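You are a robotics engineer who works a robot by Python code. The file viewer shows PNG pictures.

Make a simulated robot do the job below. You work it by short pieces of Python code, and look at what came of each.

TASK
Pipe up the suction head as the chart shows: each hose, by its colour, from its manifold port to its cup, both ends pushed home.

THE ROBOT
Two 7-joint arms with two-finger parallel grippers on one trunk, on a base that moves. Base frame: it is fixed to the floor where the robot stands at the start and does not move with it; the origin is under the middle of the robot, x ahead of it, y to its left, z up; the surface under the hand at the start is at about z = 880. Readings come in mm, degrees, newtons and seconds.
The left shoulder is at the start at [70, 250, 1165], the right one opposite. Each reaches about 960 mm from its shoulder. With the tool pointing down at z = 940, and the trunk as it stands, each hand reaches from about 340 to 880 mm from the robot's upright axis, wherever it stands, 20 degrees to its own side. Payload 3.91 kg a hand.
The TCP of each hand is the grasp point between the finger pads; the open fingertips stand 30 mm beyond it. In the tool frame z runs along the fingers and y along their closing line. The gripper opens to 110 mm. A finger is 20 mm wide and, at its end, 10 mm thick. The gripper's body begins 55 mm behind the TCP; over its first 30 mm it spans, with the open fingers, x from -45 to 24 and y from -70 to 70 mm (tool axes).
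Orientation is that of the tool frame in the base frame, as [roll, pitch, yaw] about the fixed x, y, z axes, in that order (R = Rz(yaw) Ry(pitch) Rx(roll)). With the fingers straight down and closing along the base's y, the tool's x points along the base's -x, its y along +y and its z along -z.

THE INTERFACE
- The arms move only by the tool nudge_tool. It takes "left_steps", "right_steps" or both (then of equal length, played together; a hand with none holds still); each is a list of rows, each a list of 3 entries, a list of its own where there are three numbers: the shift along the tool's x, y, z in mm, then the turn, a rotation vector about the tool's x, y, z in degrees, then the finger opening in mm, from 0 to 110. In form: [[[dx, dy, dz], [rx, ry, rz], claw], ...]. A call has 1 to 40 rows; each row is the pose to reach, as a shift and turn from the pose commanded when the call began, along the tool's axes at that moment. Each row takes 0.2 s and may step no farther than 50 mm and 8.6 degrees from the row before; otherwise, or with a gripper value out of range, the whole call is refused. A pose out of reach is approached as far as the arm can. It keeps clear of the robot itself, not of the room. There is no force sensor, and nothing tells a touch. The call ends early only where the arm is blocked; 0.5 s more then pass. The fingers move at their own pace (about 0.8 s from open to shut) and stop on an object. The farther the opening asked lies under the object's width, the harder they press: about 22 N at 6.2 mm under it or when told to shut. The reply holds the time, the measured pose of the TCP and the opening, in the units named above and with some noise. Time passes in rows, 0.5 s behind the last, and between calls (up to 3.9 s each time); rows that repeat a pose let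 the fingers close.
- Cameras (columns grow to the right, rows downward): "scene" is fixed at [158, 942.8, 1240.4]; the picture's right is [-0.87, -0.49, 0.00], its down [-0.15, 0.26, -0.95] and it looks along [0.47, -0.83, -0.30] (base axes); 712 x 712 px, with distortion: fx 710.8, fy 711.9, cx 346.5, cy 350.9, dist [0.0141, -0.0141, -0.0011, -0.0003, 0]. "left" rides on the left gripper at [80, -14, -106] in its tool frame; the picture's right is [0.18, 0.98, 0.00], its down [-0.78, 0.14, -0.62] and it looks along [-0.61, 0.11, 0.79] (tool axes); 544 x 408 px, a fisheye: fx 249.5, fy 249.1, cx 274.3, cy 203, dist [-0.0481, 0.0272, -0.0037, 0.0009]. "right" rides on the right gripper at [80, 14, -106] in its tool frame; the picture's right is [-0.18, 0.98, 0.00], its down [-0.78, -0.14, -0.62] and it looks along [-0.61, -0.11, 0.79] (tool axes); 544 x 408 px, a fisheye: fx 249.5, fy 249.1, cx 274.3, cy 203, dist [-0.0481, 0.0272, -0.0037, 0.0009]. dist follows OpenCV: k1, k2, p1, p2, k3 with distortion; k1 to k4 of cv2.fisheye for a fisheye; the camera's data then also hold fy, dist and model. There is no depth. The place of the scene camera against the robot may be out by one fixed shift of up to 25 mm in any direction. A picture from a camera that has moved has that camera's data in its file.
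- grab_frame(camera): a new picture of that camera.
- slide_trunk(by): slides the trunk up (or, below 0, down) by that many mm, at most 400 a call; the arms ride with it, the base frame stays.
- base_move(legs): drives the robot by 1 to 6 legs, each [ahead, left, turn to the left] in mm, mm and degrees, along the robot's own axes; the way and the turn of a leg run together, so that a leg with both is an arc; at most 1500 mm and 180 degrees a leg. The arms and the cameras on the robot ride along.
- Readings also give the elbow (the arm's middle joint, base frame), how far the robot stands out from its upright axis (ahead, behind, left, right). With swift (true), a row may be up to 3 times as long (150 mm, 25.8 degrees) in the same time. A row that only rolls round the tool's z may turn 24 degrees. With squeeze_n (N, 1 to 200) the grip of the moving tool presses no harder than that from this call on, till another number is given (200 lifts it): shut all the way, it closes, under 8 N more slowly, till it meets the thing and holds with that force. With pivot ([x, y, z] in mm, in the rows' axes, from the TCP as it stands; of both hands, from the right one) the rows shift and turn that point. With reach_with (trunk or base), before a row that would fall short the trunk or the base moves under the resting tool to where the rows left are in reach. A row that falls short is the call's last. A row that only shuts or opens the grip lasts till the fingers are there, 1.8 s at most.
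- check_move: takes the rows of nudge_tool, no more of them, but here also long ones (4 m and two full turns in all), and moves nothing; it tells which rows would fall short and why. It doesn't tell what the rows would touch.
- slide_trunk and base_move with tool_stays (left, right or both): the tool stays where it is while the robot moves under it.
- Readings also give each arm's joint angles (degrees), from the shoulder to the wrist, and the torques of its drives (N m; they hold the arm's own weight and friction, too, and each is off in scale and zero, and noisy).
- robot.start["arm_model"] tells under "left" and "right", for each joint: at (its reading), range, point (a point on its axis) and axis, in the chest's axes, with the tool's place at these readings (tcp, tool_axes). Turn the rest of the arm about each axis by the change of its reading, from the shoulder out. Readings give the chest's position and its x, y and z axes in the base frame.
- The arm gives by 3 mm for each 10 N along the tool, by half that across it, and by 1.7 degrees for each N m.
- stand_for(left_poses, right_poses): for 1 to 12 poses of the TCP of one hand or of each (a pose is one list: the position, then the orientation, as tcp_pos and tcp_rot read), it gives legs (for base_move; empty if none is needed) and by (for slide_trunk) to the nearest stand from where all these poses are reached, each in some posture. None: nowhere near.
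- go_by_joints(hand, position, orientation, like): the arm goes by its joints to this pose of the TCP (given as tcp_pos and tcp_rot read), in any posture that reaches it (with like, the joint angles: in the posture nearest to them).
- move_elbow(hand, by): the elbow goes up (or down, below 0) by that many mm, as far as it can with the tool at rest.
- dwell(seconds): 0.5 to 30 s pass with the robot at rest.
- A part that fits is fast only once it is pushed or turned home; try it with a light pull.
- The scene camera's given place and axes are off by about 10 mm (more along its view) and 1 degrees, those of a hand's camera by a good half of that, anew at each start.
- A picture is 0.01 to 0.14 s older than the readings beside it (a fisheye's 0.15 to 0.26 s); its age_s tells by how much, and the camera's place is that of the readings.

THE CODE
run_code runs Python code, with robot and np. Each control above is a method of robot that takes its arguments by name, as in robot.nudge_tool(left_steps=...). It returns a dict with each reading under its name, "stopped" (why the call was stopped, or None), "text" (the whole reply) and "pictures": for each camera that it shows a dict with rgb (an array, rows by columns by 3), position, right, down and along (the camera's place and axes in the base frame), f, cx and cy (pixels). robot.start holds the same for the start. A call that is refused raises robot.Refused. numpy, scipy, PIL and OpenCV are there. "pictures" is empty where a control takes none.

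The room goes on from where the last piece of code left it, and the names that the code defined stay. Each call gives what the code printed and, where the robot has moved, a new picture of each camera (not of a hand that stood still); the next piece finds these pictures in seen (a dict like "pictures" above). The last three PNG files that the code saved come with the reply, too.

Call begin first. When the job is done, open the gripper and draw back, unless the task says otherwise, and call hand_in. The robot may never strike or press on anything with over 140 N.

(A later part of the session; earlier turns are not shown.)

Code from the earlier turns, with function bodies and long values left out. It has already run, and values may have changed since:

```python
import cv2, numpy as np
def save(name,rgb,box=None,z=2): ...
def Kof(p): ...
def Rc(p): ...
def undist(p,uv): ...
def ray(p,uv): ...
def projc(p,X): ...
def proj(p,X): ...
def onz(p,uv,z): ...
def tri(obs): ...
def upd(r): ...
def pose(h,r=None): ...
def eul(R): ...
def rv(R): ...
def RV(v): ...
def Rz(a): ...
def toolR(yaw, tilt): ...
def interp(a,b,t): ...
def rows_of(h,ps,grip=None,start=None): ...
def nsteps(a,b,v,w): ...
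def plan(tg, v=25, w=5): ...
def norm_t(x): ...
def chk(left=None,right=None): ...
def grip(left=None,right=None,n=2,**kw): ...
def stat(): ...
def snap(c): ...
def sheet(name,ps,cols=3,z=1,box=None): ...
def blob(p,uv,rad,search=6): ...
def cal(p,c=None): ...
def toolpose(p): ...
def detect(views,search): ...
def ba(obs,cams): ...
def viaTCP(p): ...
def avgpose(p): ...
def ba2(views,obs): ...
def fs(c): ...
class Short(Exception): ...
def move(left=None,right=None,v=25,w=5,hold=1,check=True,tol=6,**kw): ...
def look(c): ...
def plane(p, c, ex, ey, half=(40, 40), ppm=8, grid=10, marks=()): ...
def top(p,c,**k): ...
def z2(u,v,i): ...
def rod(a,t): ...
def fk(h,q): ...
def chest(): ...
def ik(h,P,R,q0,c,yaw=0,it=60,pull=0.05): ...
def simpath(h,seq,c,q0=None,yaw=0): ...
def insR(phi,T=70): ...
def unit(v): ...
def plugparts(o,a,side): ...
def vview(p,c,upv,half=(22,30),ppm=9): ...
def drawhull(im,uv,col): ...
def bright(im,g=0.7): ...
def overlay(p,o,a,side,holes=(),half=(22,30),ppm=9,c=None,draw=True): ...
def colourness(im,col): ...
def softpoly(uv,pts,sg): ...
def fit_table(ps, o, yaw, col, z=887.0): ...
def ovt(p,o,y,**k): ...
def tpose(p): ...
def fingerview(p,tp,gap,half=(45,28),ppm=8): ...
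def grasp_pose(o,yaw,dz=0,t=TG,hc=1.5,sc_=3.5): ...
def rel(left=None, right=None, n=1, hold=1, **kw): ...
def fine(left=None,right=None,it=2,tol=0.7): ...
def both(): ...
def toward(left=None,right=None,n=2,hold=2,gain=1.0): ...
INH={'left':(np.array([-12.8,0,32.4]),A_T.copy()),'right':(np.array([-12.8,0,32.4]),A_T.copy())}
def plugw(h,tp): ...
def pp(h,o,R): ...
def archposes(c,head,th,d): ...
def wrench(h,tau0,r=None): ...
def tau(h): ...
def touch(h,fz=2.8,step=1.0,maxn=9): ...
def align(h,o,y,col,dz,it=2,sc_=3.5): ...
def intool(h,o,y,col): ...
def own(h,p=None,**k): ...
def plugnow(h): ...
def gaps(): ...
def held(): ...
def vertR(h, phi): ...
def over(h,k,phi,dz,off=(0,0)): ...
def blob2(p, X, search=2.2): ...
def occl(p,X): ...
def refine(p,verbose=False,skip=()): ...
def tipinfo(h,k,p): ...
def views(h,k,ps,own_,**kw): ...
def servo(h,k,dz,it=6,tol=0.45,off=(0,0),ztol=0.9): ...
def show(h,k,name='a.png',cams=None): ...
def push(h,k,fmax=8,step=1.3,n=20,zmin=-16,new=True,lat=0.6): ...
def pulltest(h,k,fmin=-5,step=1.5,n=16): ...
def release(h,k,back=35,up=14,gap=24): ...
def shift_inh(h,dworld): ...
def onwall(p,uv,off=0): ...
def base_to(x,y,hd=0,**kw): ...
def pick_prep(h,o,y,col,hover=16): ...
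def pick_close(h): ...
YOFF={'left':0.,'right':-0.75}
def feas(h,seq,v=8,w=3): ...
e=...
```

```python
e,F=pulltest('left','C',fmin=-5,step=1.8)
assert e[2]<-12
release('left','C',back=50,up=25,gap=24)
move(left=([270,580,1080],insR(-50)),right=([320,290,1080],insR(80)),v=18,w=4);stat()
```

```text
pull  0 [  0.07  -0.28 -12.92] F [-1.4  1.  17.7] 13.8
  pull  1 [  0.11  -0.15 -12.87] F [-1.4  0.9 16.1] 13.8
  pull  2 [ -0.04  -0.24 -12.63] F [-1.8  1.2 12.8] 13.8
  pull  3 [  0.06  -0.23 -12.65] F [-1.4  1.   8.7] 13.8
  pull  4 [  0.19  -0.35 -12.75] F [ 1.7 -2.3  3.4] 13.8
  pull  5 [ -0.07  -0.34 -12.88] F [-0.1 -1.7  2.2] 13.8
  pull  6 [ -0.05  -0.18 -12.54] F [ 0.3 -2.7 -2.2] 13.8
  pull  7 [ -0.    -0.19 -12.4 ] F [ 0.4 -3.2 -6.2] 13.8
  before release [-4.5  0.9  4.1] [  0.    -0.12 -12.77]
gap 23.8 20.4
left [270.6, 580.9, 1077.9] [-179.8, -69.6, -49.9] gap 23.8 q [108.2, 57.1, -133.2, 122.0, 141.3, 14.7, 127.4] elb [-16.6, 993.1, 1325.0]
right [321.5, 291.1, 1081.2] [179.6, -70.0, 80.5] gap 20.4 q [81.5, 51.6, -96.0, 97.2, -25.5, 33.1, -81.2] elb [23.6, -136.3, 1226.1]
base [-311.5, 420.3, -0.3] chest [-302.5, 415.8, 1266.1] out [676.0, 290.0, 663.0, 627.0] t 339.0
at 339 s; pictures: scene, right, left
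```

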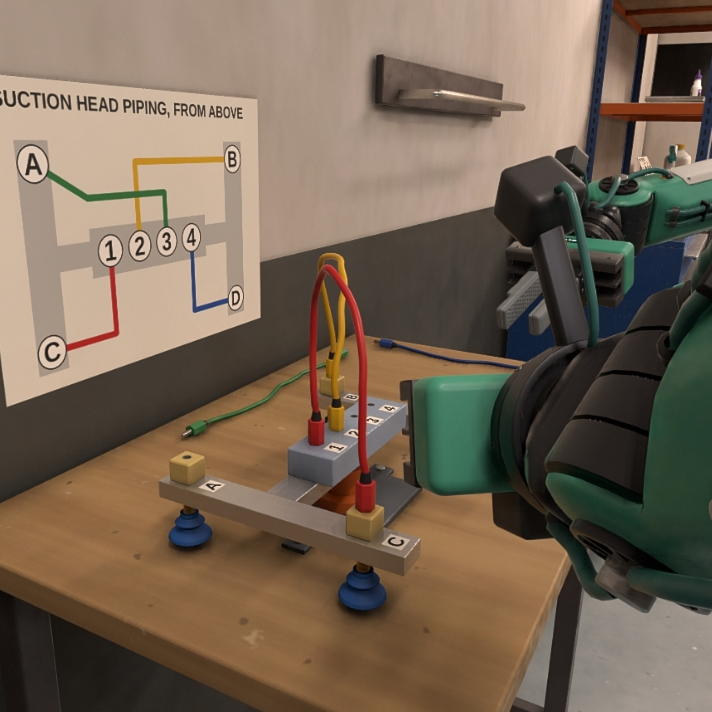

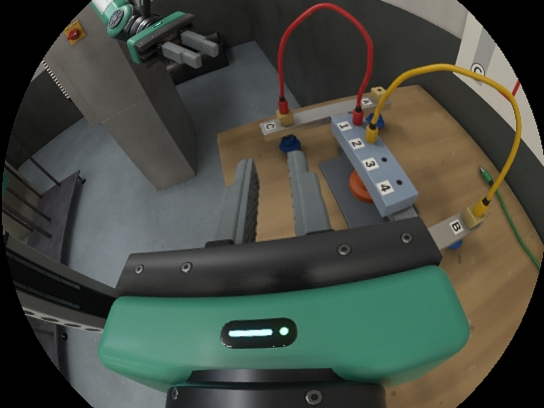

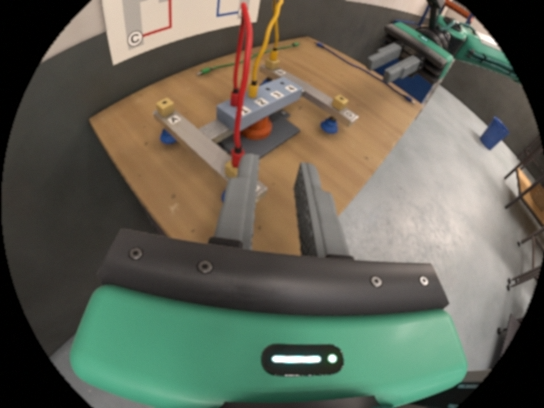

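```python
move(left=[([220,600,1140],insR(-75)),([190,620,1160],toolR(100,-35)),([150,640,1160],toolR(75,10))],right=[([280,250,1110],toolR(-90,-45)),([280,230,1110],toolR(-80,-10)),([280,220,1100],toolR(-40,5))],v=22,w=5)
r=upd(robot.base_move(legs=[[0,-370,0]]));base_to(-80,50);stat()
```

```text
right err [-0.9 -2.3 -2.2] [-0.28 -0.02 -0.12]
base [-80.2, 58.2, -0.0]
left [374.0, 276.1, 1160.1] [-179.7, 9.7, -105.0] gap 23.8 q [121.0, 48.2, -111.0, 126.0, 102.6, -88.8, 148.1] elb [236.1, 587.2, 1401.9]
right [503.0, -146.5, 1099.0] [-179.9, 5.3, 139.8] gap 20.4 q [120.4, 35.1, -126.8, 104.7, -74.9, 68.5, -80.4] elb [287.9, -416.2, 1425.2]
base [-80.2, 58.2, -0.0] chest [-77.0, 52.5, 1264.3] out [634.0, 290.0, 614.0, 551.0] t 349.2
at 349 s; pictures: scene, right, left
```

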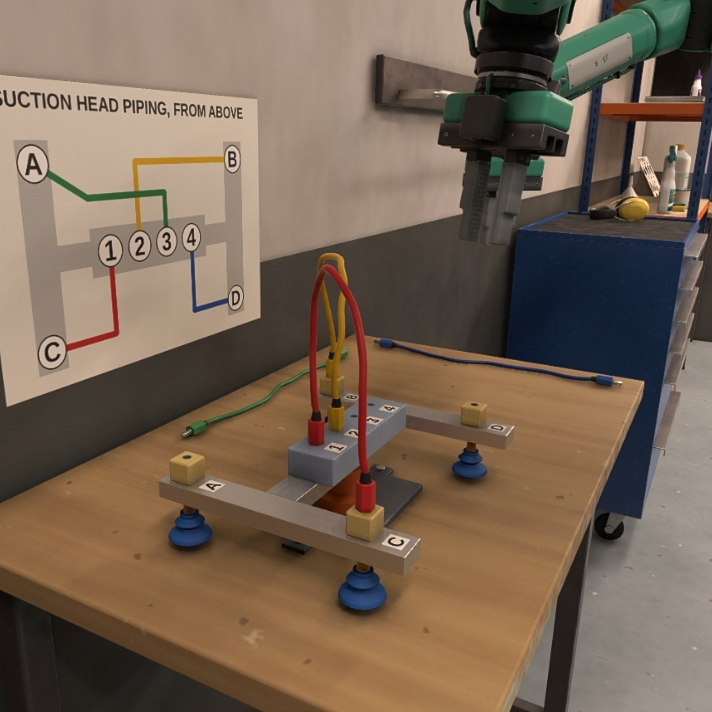

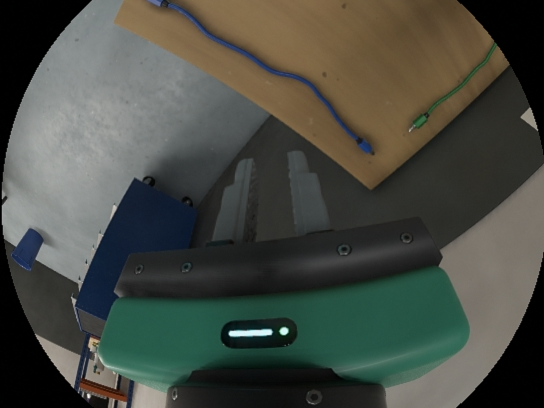

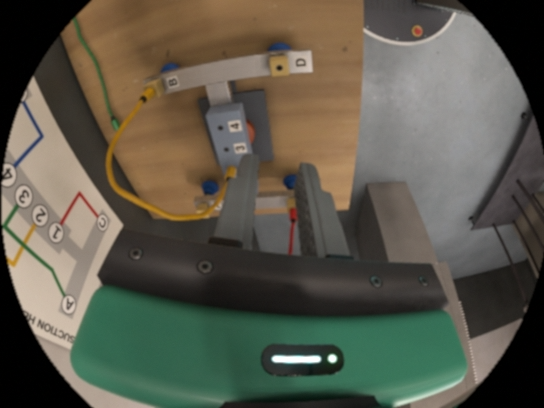

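```python
RK=toolR(1.6,18)
def cornerpose(c,R): return np.array(c,float)-R@[10,0,30],R
grip(right=28,n=1)
move(right=[cornerpose([640,-20,1020],RK),cornerpose([700,-5,935],RK)],v=18)
p=look('right');oR,yR=fit_table([p],[707,-35,887],-88,'green');print(oR,yR)
print(feas('right',[cornerpose([722,-5,915],RK),cornerpose([722,-5,881],RK),cornerpose([660,-5,881],RK)]))
sheet('a.png',[top(p,[700,-10,884],half=(90,70),ppm=4,grid=10)],1);stat()
```

```text
gap 23.8 27.6
[707.81 -38.8  887.  ] -89.29103495719463
every row is in reach
left [377.0, 275.5, 1160.5] [-179.8, 9.7, -105.0] gap 23.8 q [121.0, 48.2, -111.0, 126.0, 102.6, -88.8, 148.1] elb [235.1, 588.1, 1402.8]
right [699.6, -5.7, 964.9] [-179.8, 17.7, -178.1] gap 27.6 q [95.2, 8.6, -121.5, 60.6, -84.4, 54.4, -128.2] elb [386.4, -242.1, 1291.5]
base [-80.3, 58.1, -0.0] chest [-74.4, 53.8, 1264.4] out [806.0, 290.0, 615.0, 379.0] t 354.5
at 355 s; pictures: scene, right, a.png
```

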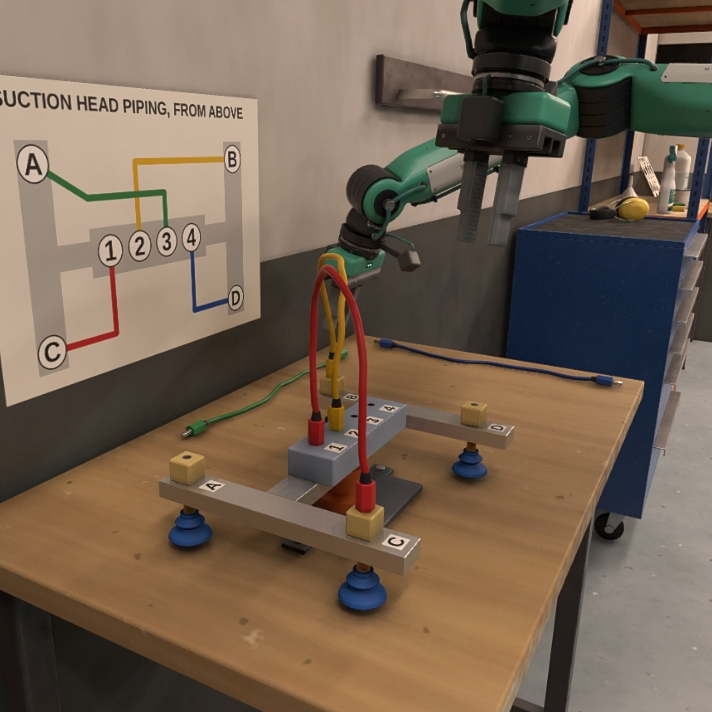

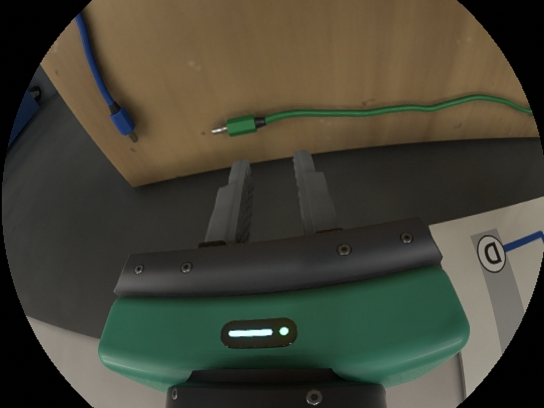

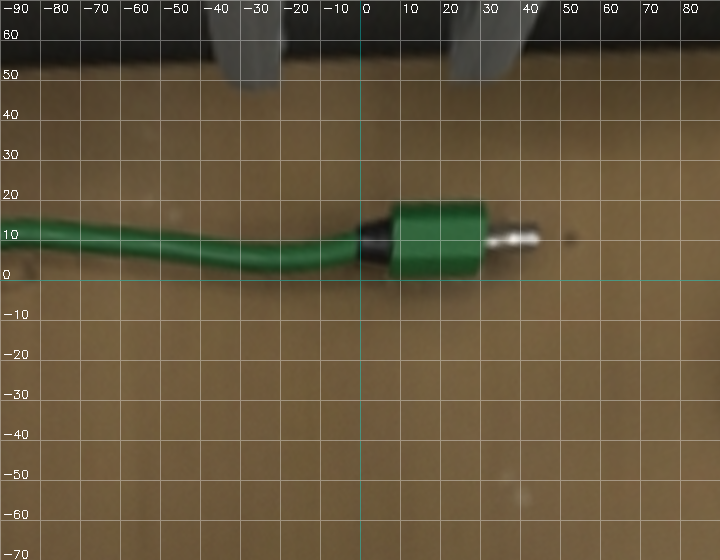

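```python
move(right=cornerpose([723,-9,912],RK),v=8)
toward(right=cornerpose([723,-9,890],RK),n=4);toward(right=cornerpose([723,-9,882.5],RK),n=2)
t0=tau('right');ims=[look('right')]
for i in range(3):
    t,R=tpose(look('right'));cz=(t+R@[10,0,30])[2]
    rel(right=[-21,0,882.3-cz],n=4);print(cz,wrench('right',t0));ims.append(look('right'))
rel(right=[6,0,3],n=2);rel(right=[0,0,50],n=4)
p=look('right');sheet('a.png',ims+[p],3,1.5,(100,40,450,260))
```

```text
left to go right [-2.01  0.77  0.61] [ 0.18 -0.   -0.11]
  left to go right [-1.03 -1.43  0.32] [ 0.21  0.02 -0.13]
882.1797005416057 [-0.03  0.02  0.08]
883.0079437297966 [ 0.5  -0.65  0.08]
883.3823547787441 [-0.11 -1.12  1.25]
at 364 s; pictures: scene, right, a.png
```

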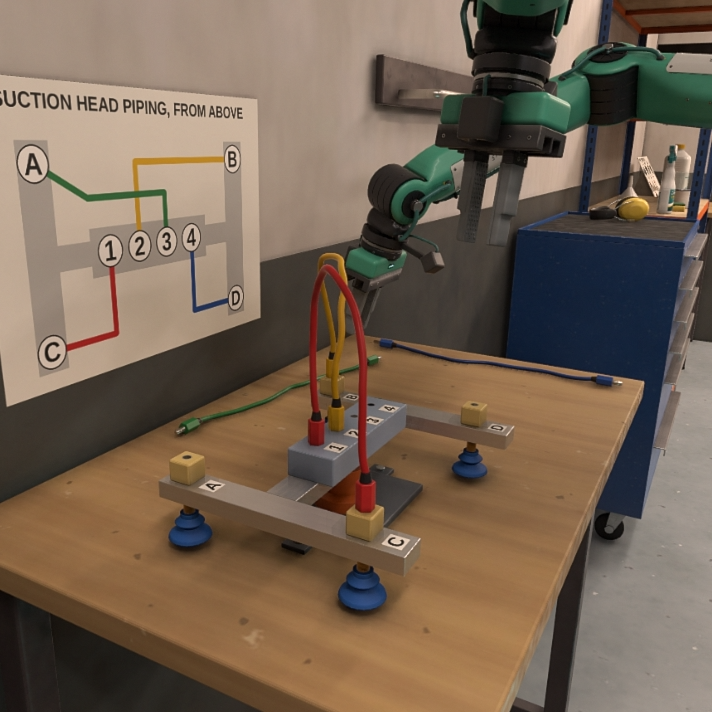

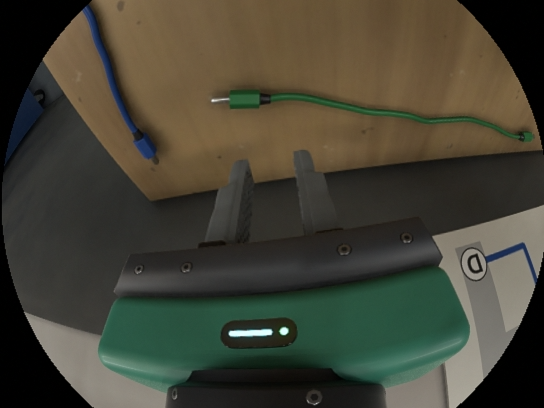

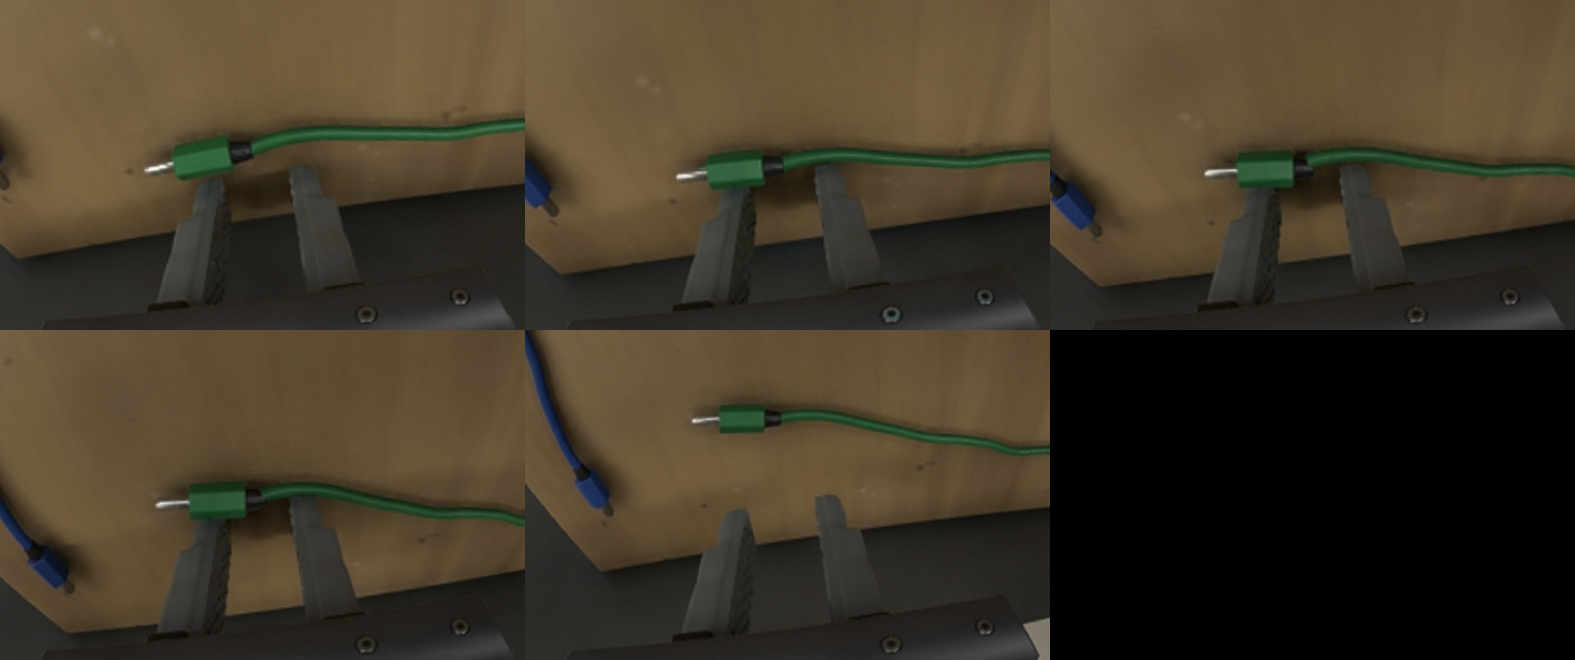

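```python
oR,yR=fit_table([p],onz(p,(230,99),887),-97,'green');print(oR,yR)
grip(right=34,n=1)
move(right=[([610,-10,1000],toolR(-30,15)),grasp_pose(oR,yR,70,hc=0)],v=18)
p=look('right');oR,yR=fit_table([p],oR,yR,'green');print(oR,yR)
oR,yR=pick_prep('right',oR,yR,'green');INH['right'][0][1]=YOFF['right']
ims=[own('right')];pick_close('right');ims.append(own('right'));sheet('a.png',ims,2);stat()
```

```text
[648.15 -32.9  887.  ] -101.98520207385256
gap 23.8 33.8
[646.13 -35.55 887.  ] -103.18642578932192
  align right [647.01 -34.78 887.  ] -103.5 [-0.01 -0.25  0.12] [-0.05  0.05 -0.34]
  align right [646.5 -32.8 887. ] -104.7 [0.45 1.08 1.74] [ 0.03 -0.07 -0.39]
  touch right 4 corner 880.1 [ 0.18 -2.66  5.31]
  in tool right [-12.27  -0.05  30.71] [-0.94 -0.01  0.34]
gap 23.8 19.0
gap 23.8 13.7
left [376.9, 275.4, 1160.4] [-179.8, 9.7, -105.0] gap 23.8 q [120.9, 48.1, -111.0, 125.9, 102.6, -88.8, 148.0] elb [236.4, 587.6, 1403.2]
right [653.4, -11.1, 911.3] [-180.0, 20.3, 75.7] gap 13.7 q [86.1, -4.3, -122.3, 38.6, -78.4, 83.9, -33.5] elb [387.0, -156.0, 1224.5]
base [-80.3, 58.1, -0.0] chest [-74.6, 54.8, 1265.5] out [806.0, 290.0, 615.0, 313.0] t 377.1
at 377 s; pictures: scene, right, a.png
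```

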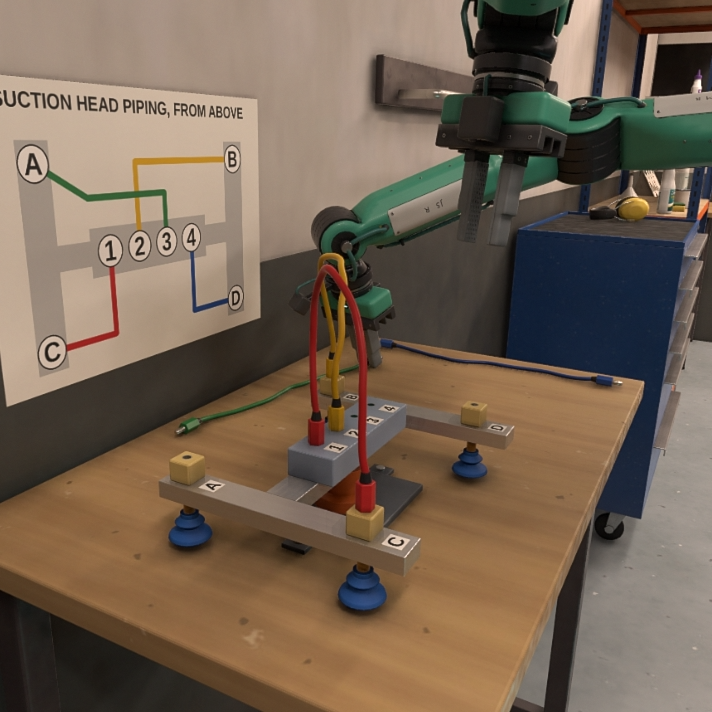

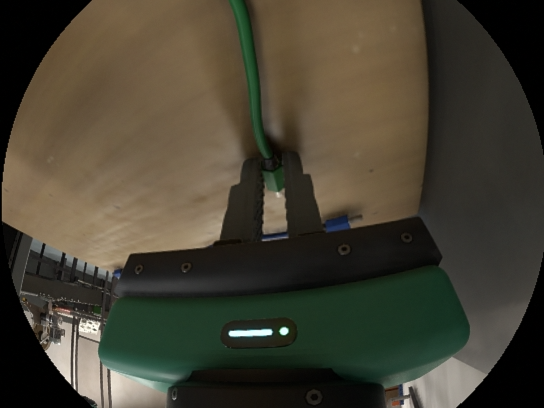

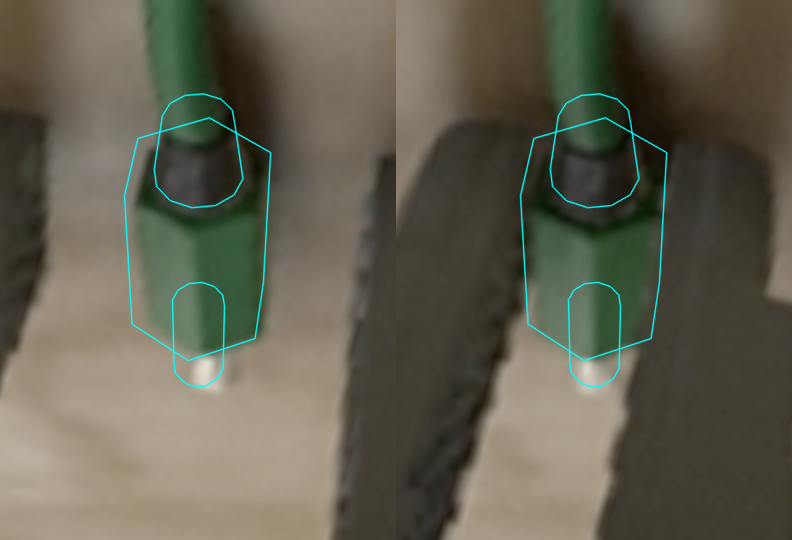

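```python
move(right=[pp('right',[643,-38,950],toolR(-104,20)),pp('right',[570,-110,960],toolR(-108,18)),pp('right',[460,-165,960],toolR(-116,18)),pp('right',[365,-200,950],toolR(-120,18))],v=12,w=3);print(gaps())
move(left=([450,150,1130],toolR(55,0)),v=20);p=look('left')
sheet('a.png',[top(p,[500,50,884],half=(260,220),ppm=1.6,grid=50)],1);stat()
```

```text
right err [-0.93  0.55 -3.61] [ 0.27  0.06 -0.06]
(23.8, 13.7)
left [451.7, 150.8, 1128.9] [179.7, -0.1, -125.2] gap 23.8 q [109.9, 31.7, -105.6, 108.2, 104.8, -80.4, 128.1] elb [320.9, 493.3, 1379.2]
right [375.1, -181.8, 971.9] [-179.8, 17.8, 60.0] gap 13.7 q [105.2, 39.6, -126.7, 118.4, -87.4, 78.1, 14.0] elb [300.3, -439.4, 1332.9]
base [-80.3, 58.1, -0.0] chest [-73.9, 52.2, 1263.9] out [591.0, 290.0, 519.0, 576.0] t 387.6
at 388 s; pictures: scene, right, left, a.png
```

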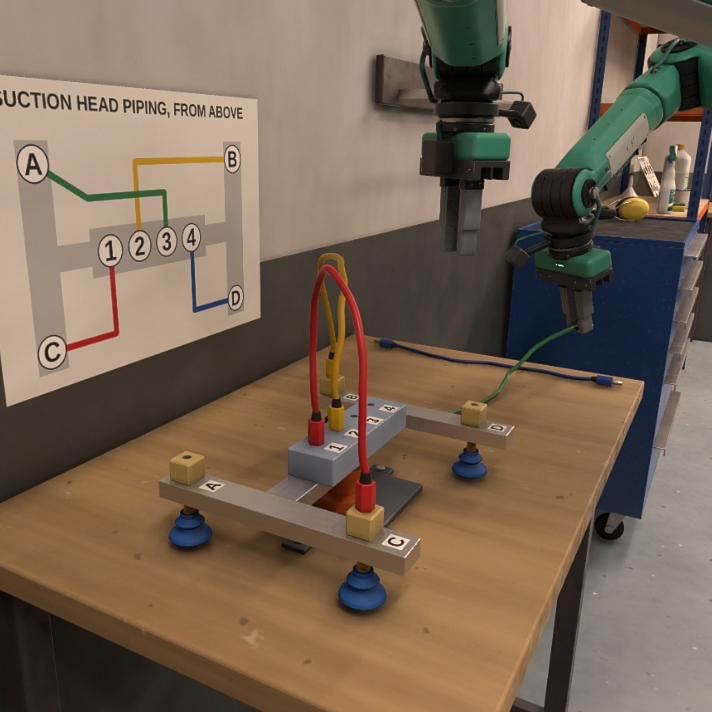

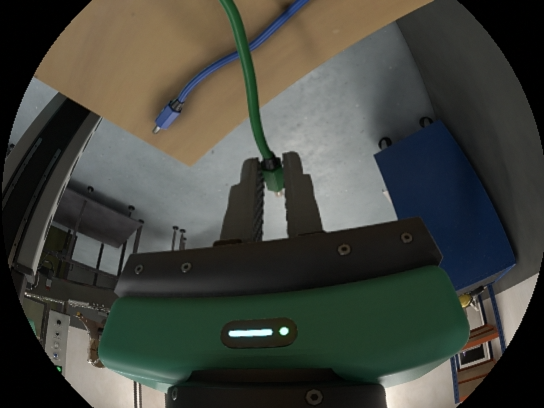

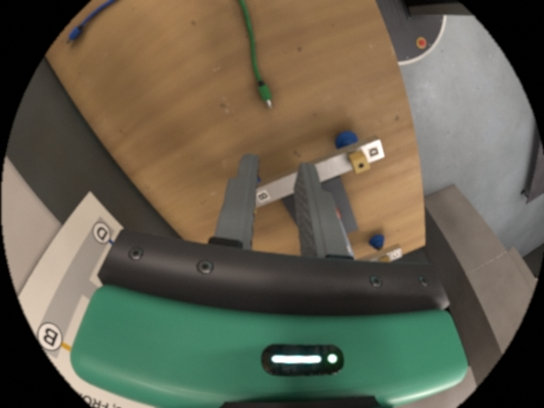

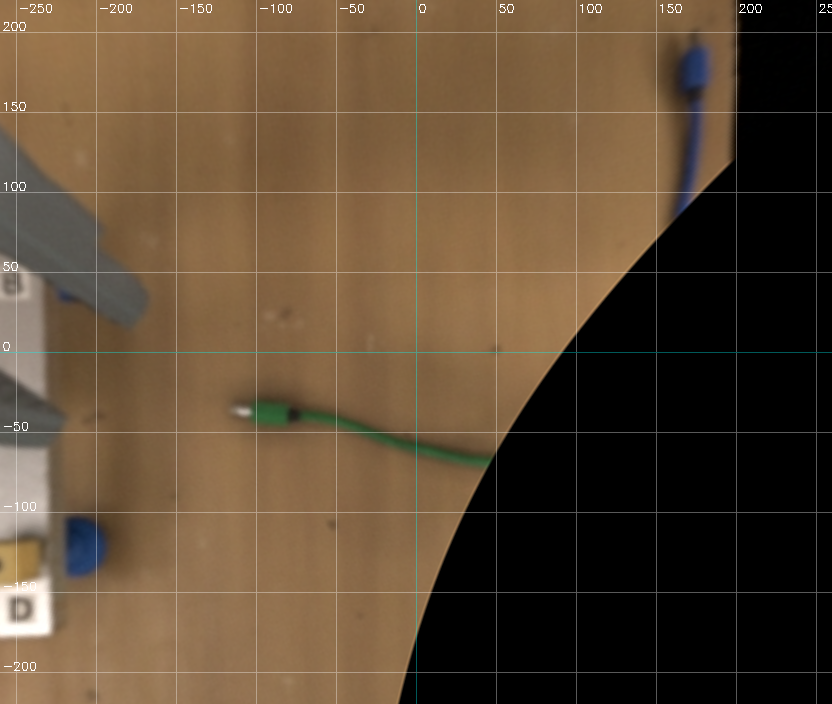

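```python
oL,yL=fit_table([p],[463,153,887],86,'green');print(oL,yL)
grip(left=34,n=1)
G=[grasp_pose(oL,yL,130,hc=0),grasp_pose(oL,yL,60,hc=0)];print(feas('left',G+[grasp_pose(oL,yL,-5,hc=0)],18,5))
move(left=G,v=18);stat()
p=look('left');oL,yL=fit_table([p],oL,yL,'green');print(oL,yL)
sheet('a.png',[ovt(p,oL,yL),ovt(look('scene'),oL,yL)],2)
```

```text
[462.4  151.06 887.  ] 84.33855616330554
gap 34.1 13.7
every row is in reach
left [459.8, 125.8, 972.0] [179.8, 19.9, -95.7] gap 34.1 q [101.2, 13.9, -120.3, 99.5, 92.2, -80.6, 167.0] elb [378.6, 379.7, 1332.3]
right [375.2, -183.8, 972.9] [-179.8, 17.8, 60.0] gap 13.7 q [105.2, 39.6, -126.6, 118.5, -87.3, 78.1, 14.0] elb [300.3, -439.4, 1332.9]
base [-80.3, 58.1, -0.0] chest [-75.1, 51.1, 1262.5] out [595.0, 290.0, 402.0, 577.0] t 391.0
[461.97 151.1  887.  ] 86.34001346233516
at 391 s; pictures: scene, left, a.png
```

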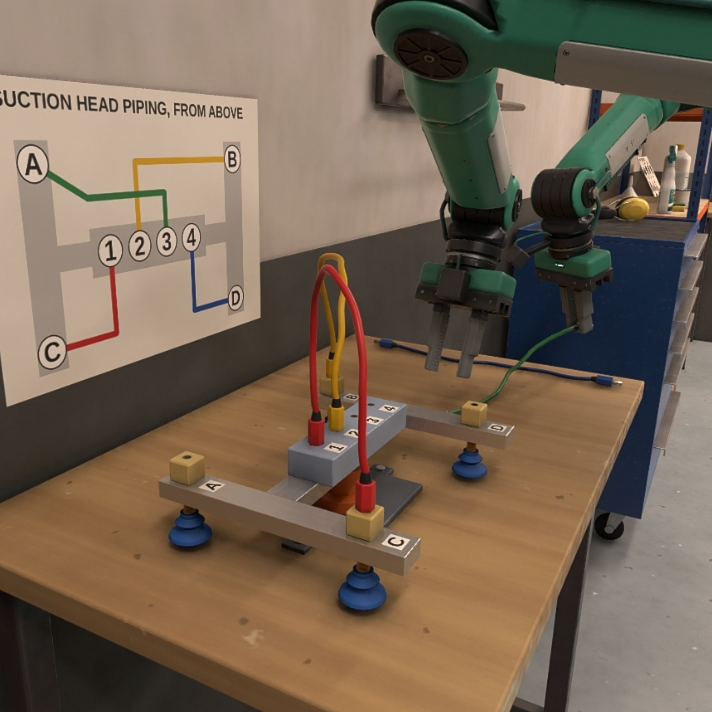

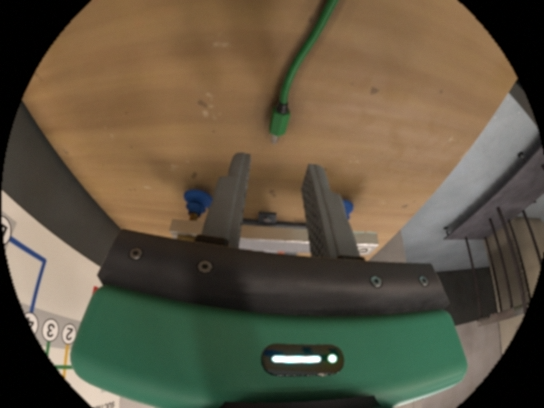

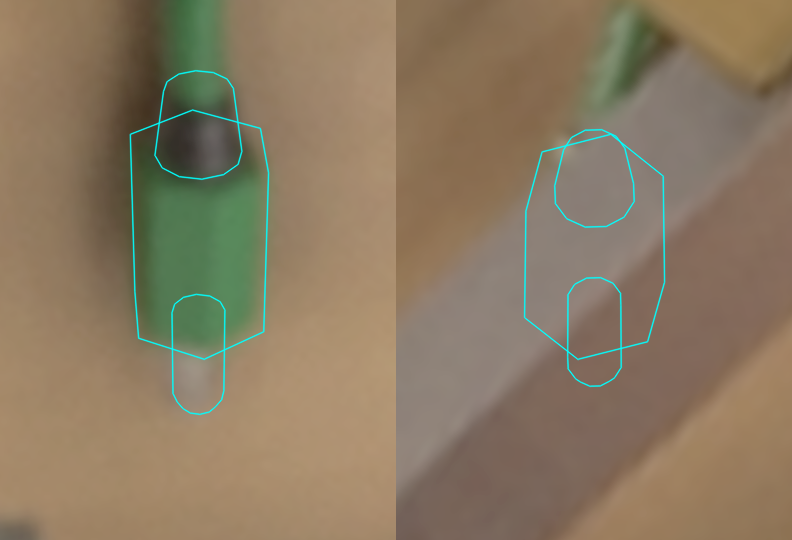

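```python
oL,yL=pick_prep('left',oL,yL,'green')
ims=[own('left')];pick_close('left');ims.append(own('left'))
u=Rz(yL)[:,0];rel(left=-4*u+[0,0,25],n=4);ims+=[own('left'),own('right')];sheet('a.png',ims,4);print(gaps());stat()
a,b=plugnow('left')[0],plugnow('right')[0];print(a,b,np.linalg.norm(a-b))
```

```text
align left [461.56 150.97 887.  ] 87.7 [-1.59  2.59 -0.74] [ 0.14 -0.34 -0.44]
  align left [462.97 150.38 887.  ] 88.1 [ 0.84  0.88 -1.26] [-0.17 -0.02  0.09]
  touch left 5 corner 880.1 [1.1  1.65 4.14]
  in tool left [-13.04  -0.07  31.03] [-0.94 -0.01  0.35]
gap 17.5 13.7
gap 13.8 13.7
(13.7, 13.7)
left [459.6, 122.7, 934.6] [-180.0, 20.3, -91.9] gap 13.7 q [97.3, 12.0, -122.1, 96.3, 90.5, -79.0, 170.7] elb [385.4, 369.4, 1301.3]
right [375.7, -183.8, 973.0] [-179.8, 17.7, 59.8] gap 13.7 q [105.1, 39.6, -126.7, 118.3, -87.4, 78.0, 14.0] elb [300.4, -441.1, 1336.7]
base [-80.3, 58.1, -0.0] chest [-74.8, 51.3, 1264.2] out [595.0, 290.0, 391.0, 577.0] t 400.8
[460.36 145.69 910.02] [ 364.38 -201.54  947.48] 362.1933901839368
at 401 s; pictures: scene, left, a.png
```

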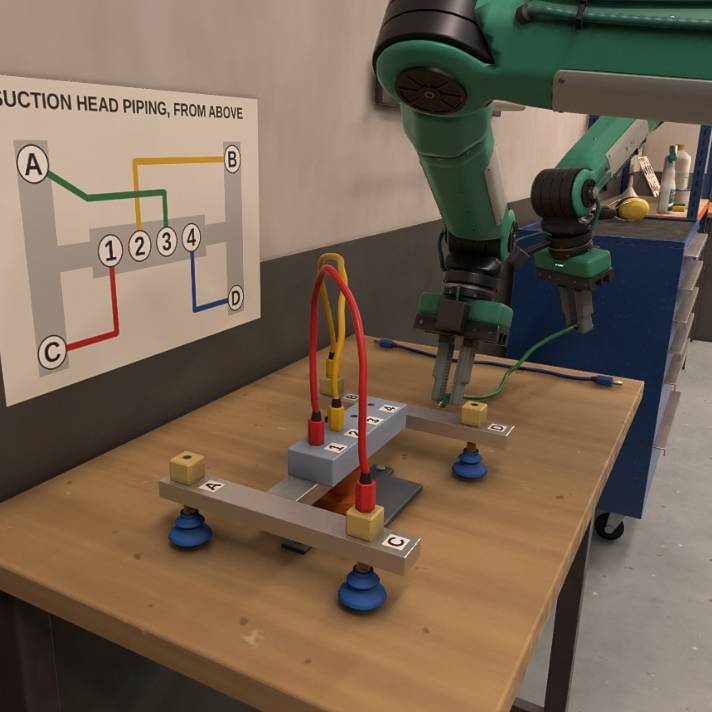

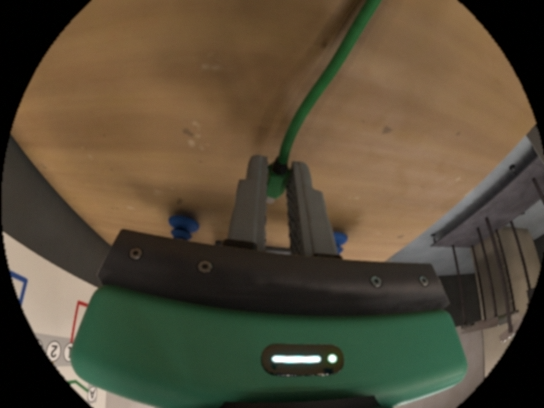

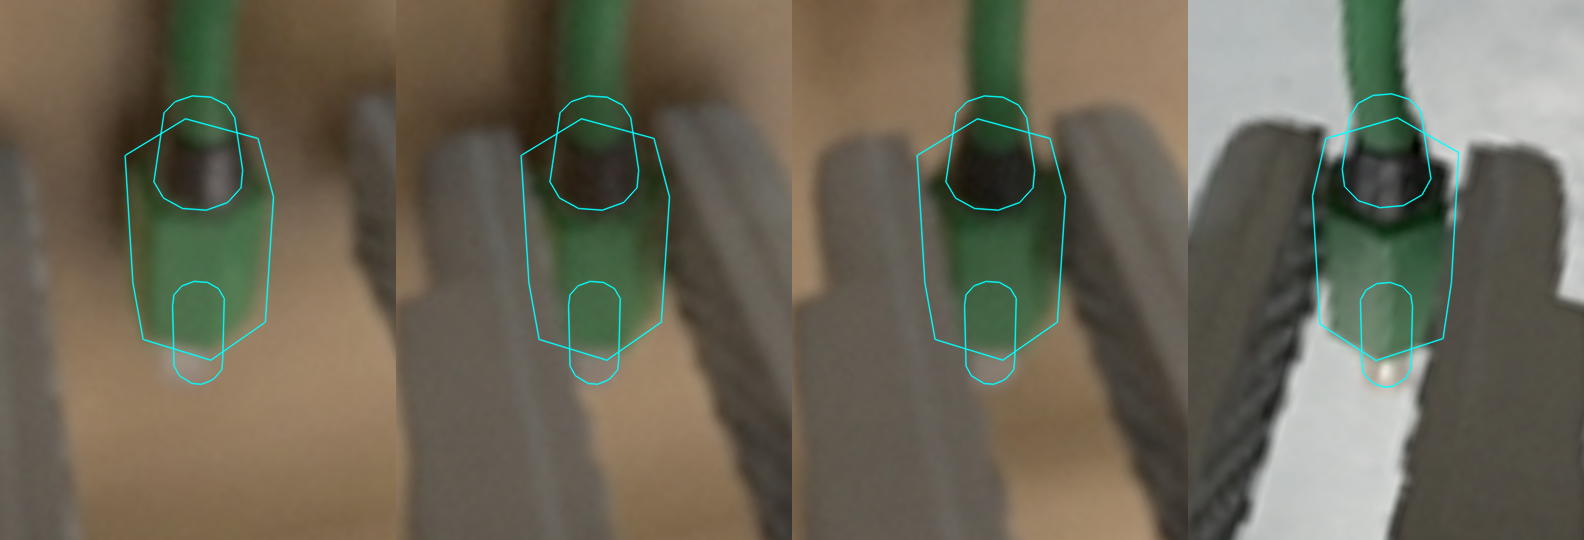

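```python
for c,hd,th,d in (([414,-27,975],75,7,368),([420,-30,1010],78,15,366)):
    l_,r_=archposes(c,hd,th,d);move(left=l_,right=r_,v=10,w=3);print(th,gaps());held()
r=upd(robot.base_move(legs=[[-110,0,0]]));held()
c0=(plugnow('left')[0]+plugnow('right')[0])/2;print(c0)
for c,hd,th,d in (([315,-20,1025],85,26,355),([315,-10,1045],90,40,331),([315,0,1055],90,60,286),([315,10,1065],90,90,200)):
    l_,r_=archposes(c,hd,th,d);move(left=l_,right=r_,v=10,w=3);print(th,gaps());held()
sheet('a.png',[own('left'),own('right')],2);stat()
```

```text
7 (13.7, 13.7)
15 (13.7, 13.7)
[ 309.25  -29.07 1011.36]
26 (13.8, 13.7)
40 (13.8, 13.7)
60 (13.8, 13.7)
90 (13.8, 13.7)
left [316.0, 134.9, 1088.1] [-179.8, -70.2, -90.0] gap 13.8 q [70.2, 56.1, -83.6, 115.5, 135.7, -33.3, 113.2] elb [105.8, 622.2, 1189.0]
right [314.1, -113.6, 1088.2] [-179.8, -70.1, 90.2] gap 13.7 q [78.2, 65.3, -93.2, 113.3, -28.2, 40.8, -83.6] elb [56.8, -553.0, 1226.6]
base [-189.0, 51.0, -0.2] chest [-186.0, 51.9, 1266.5] out [565.0, 290.0, 645.0, 680.0] t 415.3
at 415 s; pictures: scene, right, left, a.png
```

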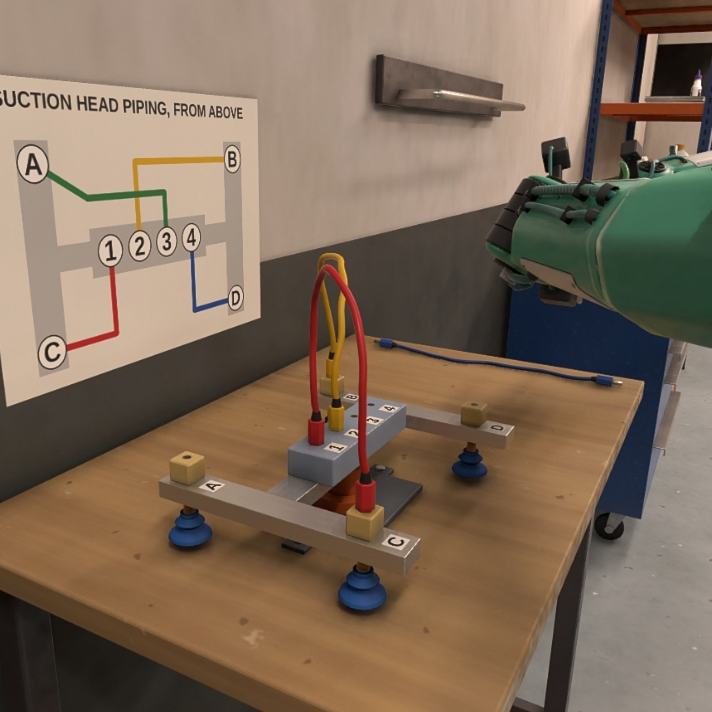

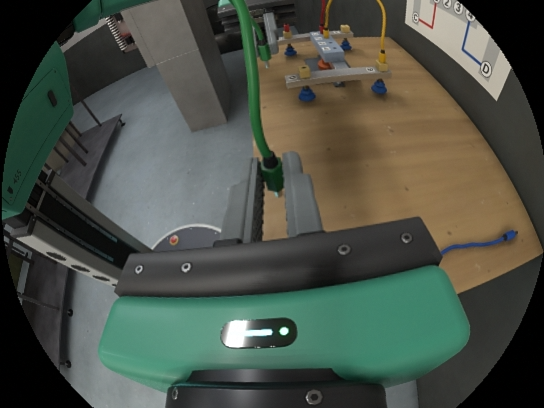

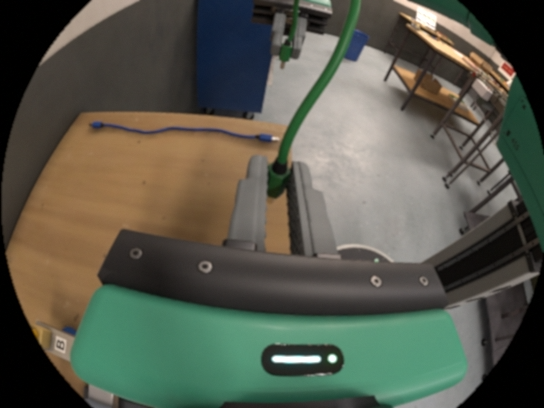

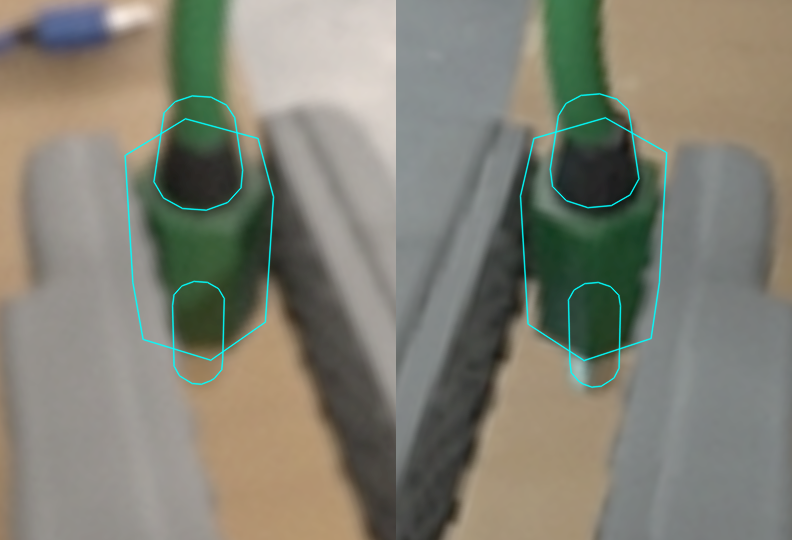

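```python
r=upd(robot.slide_trunk(by=135));held()
r=upd(robot.base_move(legs=[[-40,0,0],[0,340,0]]));held();stat()
L1=[pp('left',[420,530,1200],vertR('left',-80)),pp('left',[535,525,1195],vertR('left',-70))]
R1=[pp('right',[370,330,1200],vertR('right',60)),pp('right',[425,352,1195],vertR('right',28))]
chk(left=L1+[pp('left',[541,520,1100],vertR('left',-70)),over('left','A',-70,-20)],right=R1+[pp('right',[425,352,1020],vertR('right',25)),over('right','3',22,-20)])
```

```text
left [276.6, 471.4, 1222.7] [-180.0, -70.4, -90.0] gap 13.8 q [70.7, 56.2, -83.6, 115.7, 135.7, -33.4, 113.8] elb [69.7, 955.8, 1323.3]
right [274.4, 219.9, 1223.2] [-179.9, -70.0, 90.1] gap 13.7 q [79.9, 65.4, -94.7, 113.6, -27.5, 40.6, -83.6] elb [18.1, -216.4, 1364.3]
base [-228.0, 388.0, -0.5] chest [-225.2, 388.7, 1396.6] out [565.0, 290.0, 646.0, 679.0] t 420.7
every row is in reach
at 421 s; pictures: scene, right, left
```

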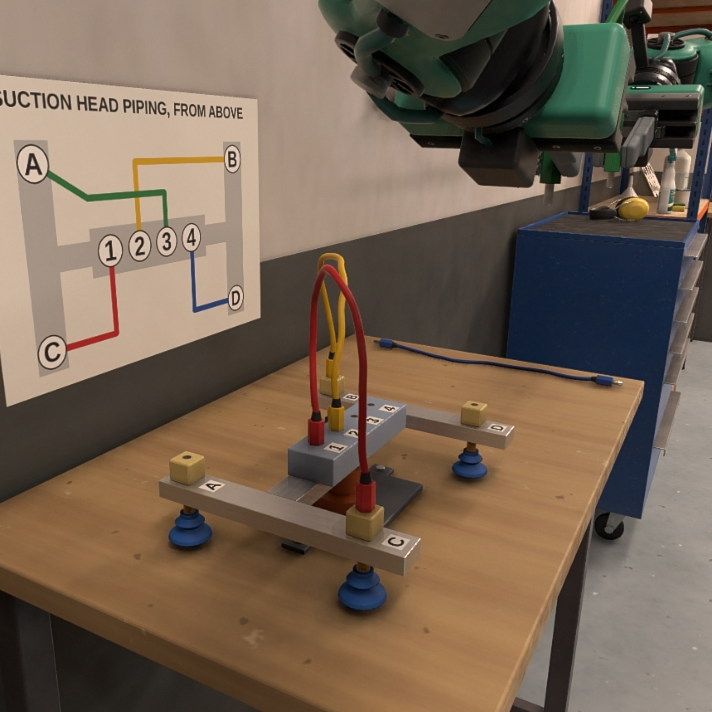

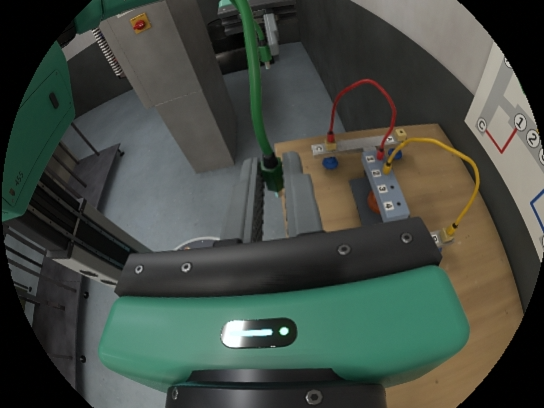

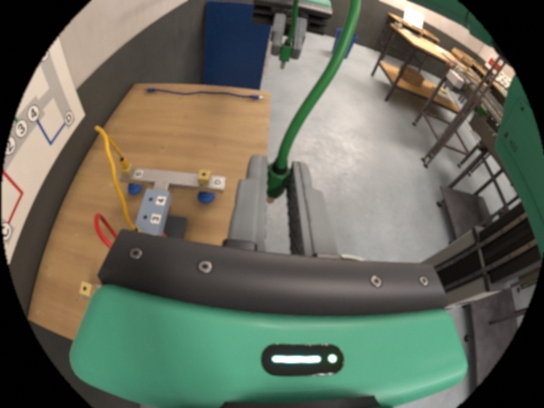

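```python
move(left=L1,right=R1,v=12,w=3);held();stat()
```

```text
left err [-0.58 -1.72  2.43] [ 0.26 -0.2  -0.15]
left [526.0, 546.4, 1220.4] [-179.2, -69.6, -70.9] gap 13.9 q [72.7, 42.9, -77.7, 75.8, 139.2, -40.7, 110.0] elb [135.0, 891.5, 1311.7]
right [405.2, 339.0, 1217.1] [-180.0, -69.8, 27.9] gap 13.7 q [105.0, 30.7, -126.8, 117.4, -0.9, -50.1, -65.2] elb [181.7, -58.9, 1477.3]
base [-228.0, 387.9, -0.5] chest [-222.8, 388.0, 1399.0] out [793.0, 290.0, 587.0, 522.0] t 427.0
at 427 s; pictures: scene, right, left
```

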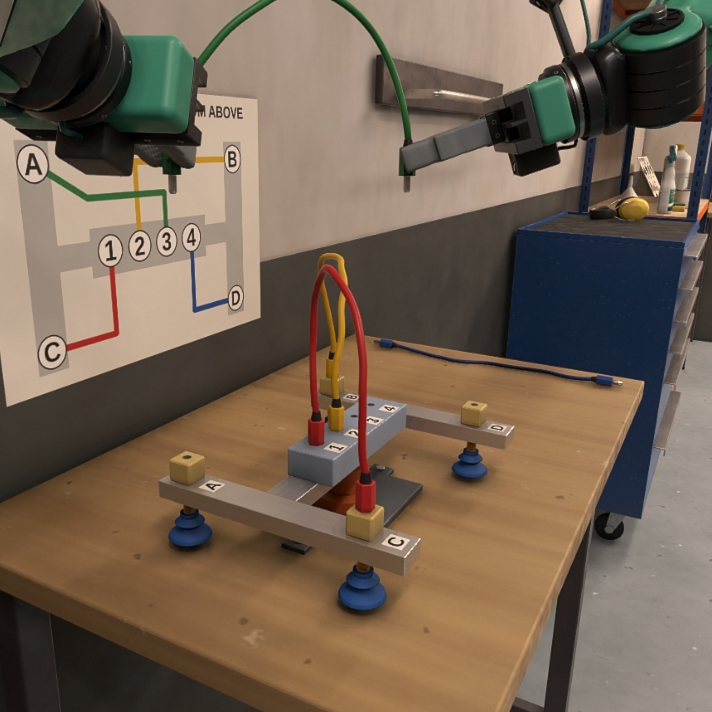

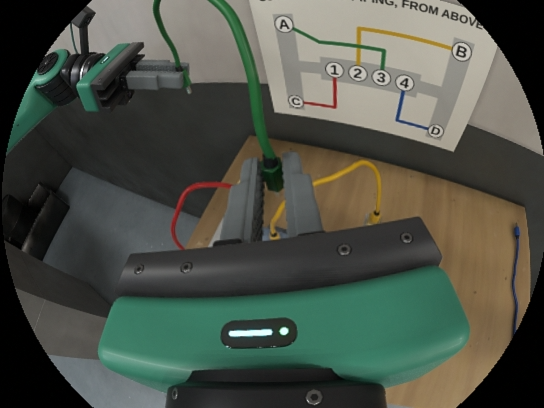

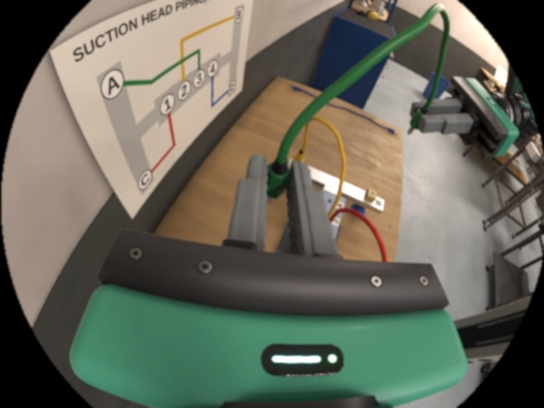

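```python
pl,pr_,ps_=look('left'),look('right'),look('scene')
def hv(h,p,own_): 
    w=plugw(h,tpose(own_));return overlay(p,*w,c=w[0]-2*w[1],half=(20,28))
sheet('a.png',[hv('left',ps_,pl),hv('left',pr_,pl),hv('right',ps_,pr_),hv('right',pl,pr_)],4)
r=upd(robot.slide_trunk(by=-100));held()
move(left=over('left','A',-70,55),right=pp('right',[432,356,1035],vertR('right',25)),v=10,w=3);held();stat()
```

```text
left [533.7, 539.5, 1054.5] [179.3, -69.6, -69.4] gap 13.9 q [66.7, 39.1, -76.0, 70.1, 140.6, -40.9, 103.0] elb [143.3, 871.6, 1175.2]
right [411.7, 343.3, 1057.4] [-179.8, -70.0, 25.0] gap 13.7 q [97.0, 28.0, -126.8, 113.0, -5.9, -54.6, -62.9] elb [195.8, -35.9, 1328.6]
base [-228.0, 387.9, -0.5] chest [-224.3, 388.2, 1297.1] out [800.0, 290.0, 567.0, 505.0] t 430.9
at 431 s; pictures: scene, right, left, a.png
```

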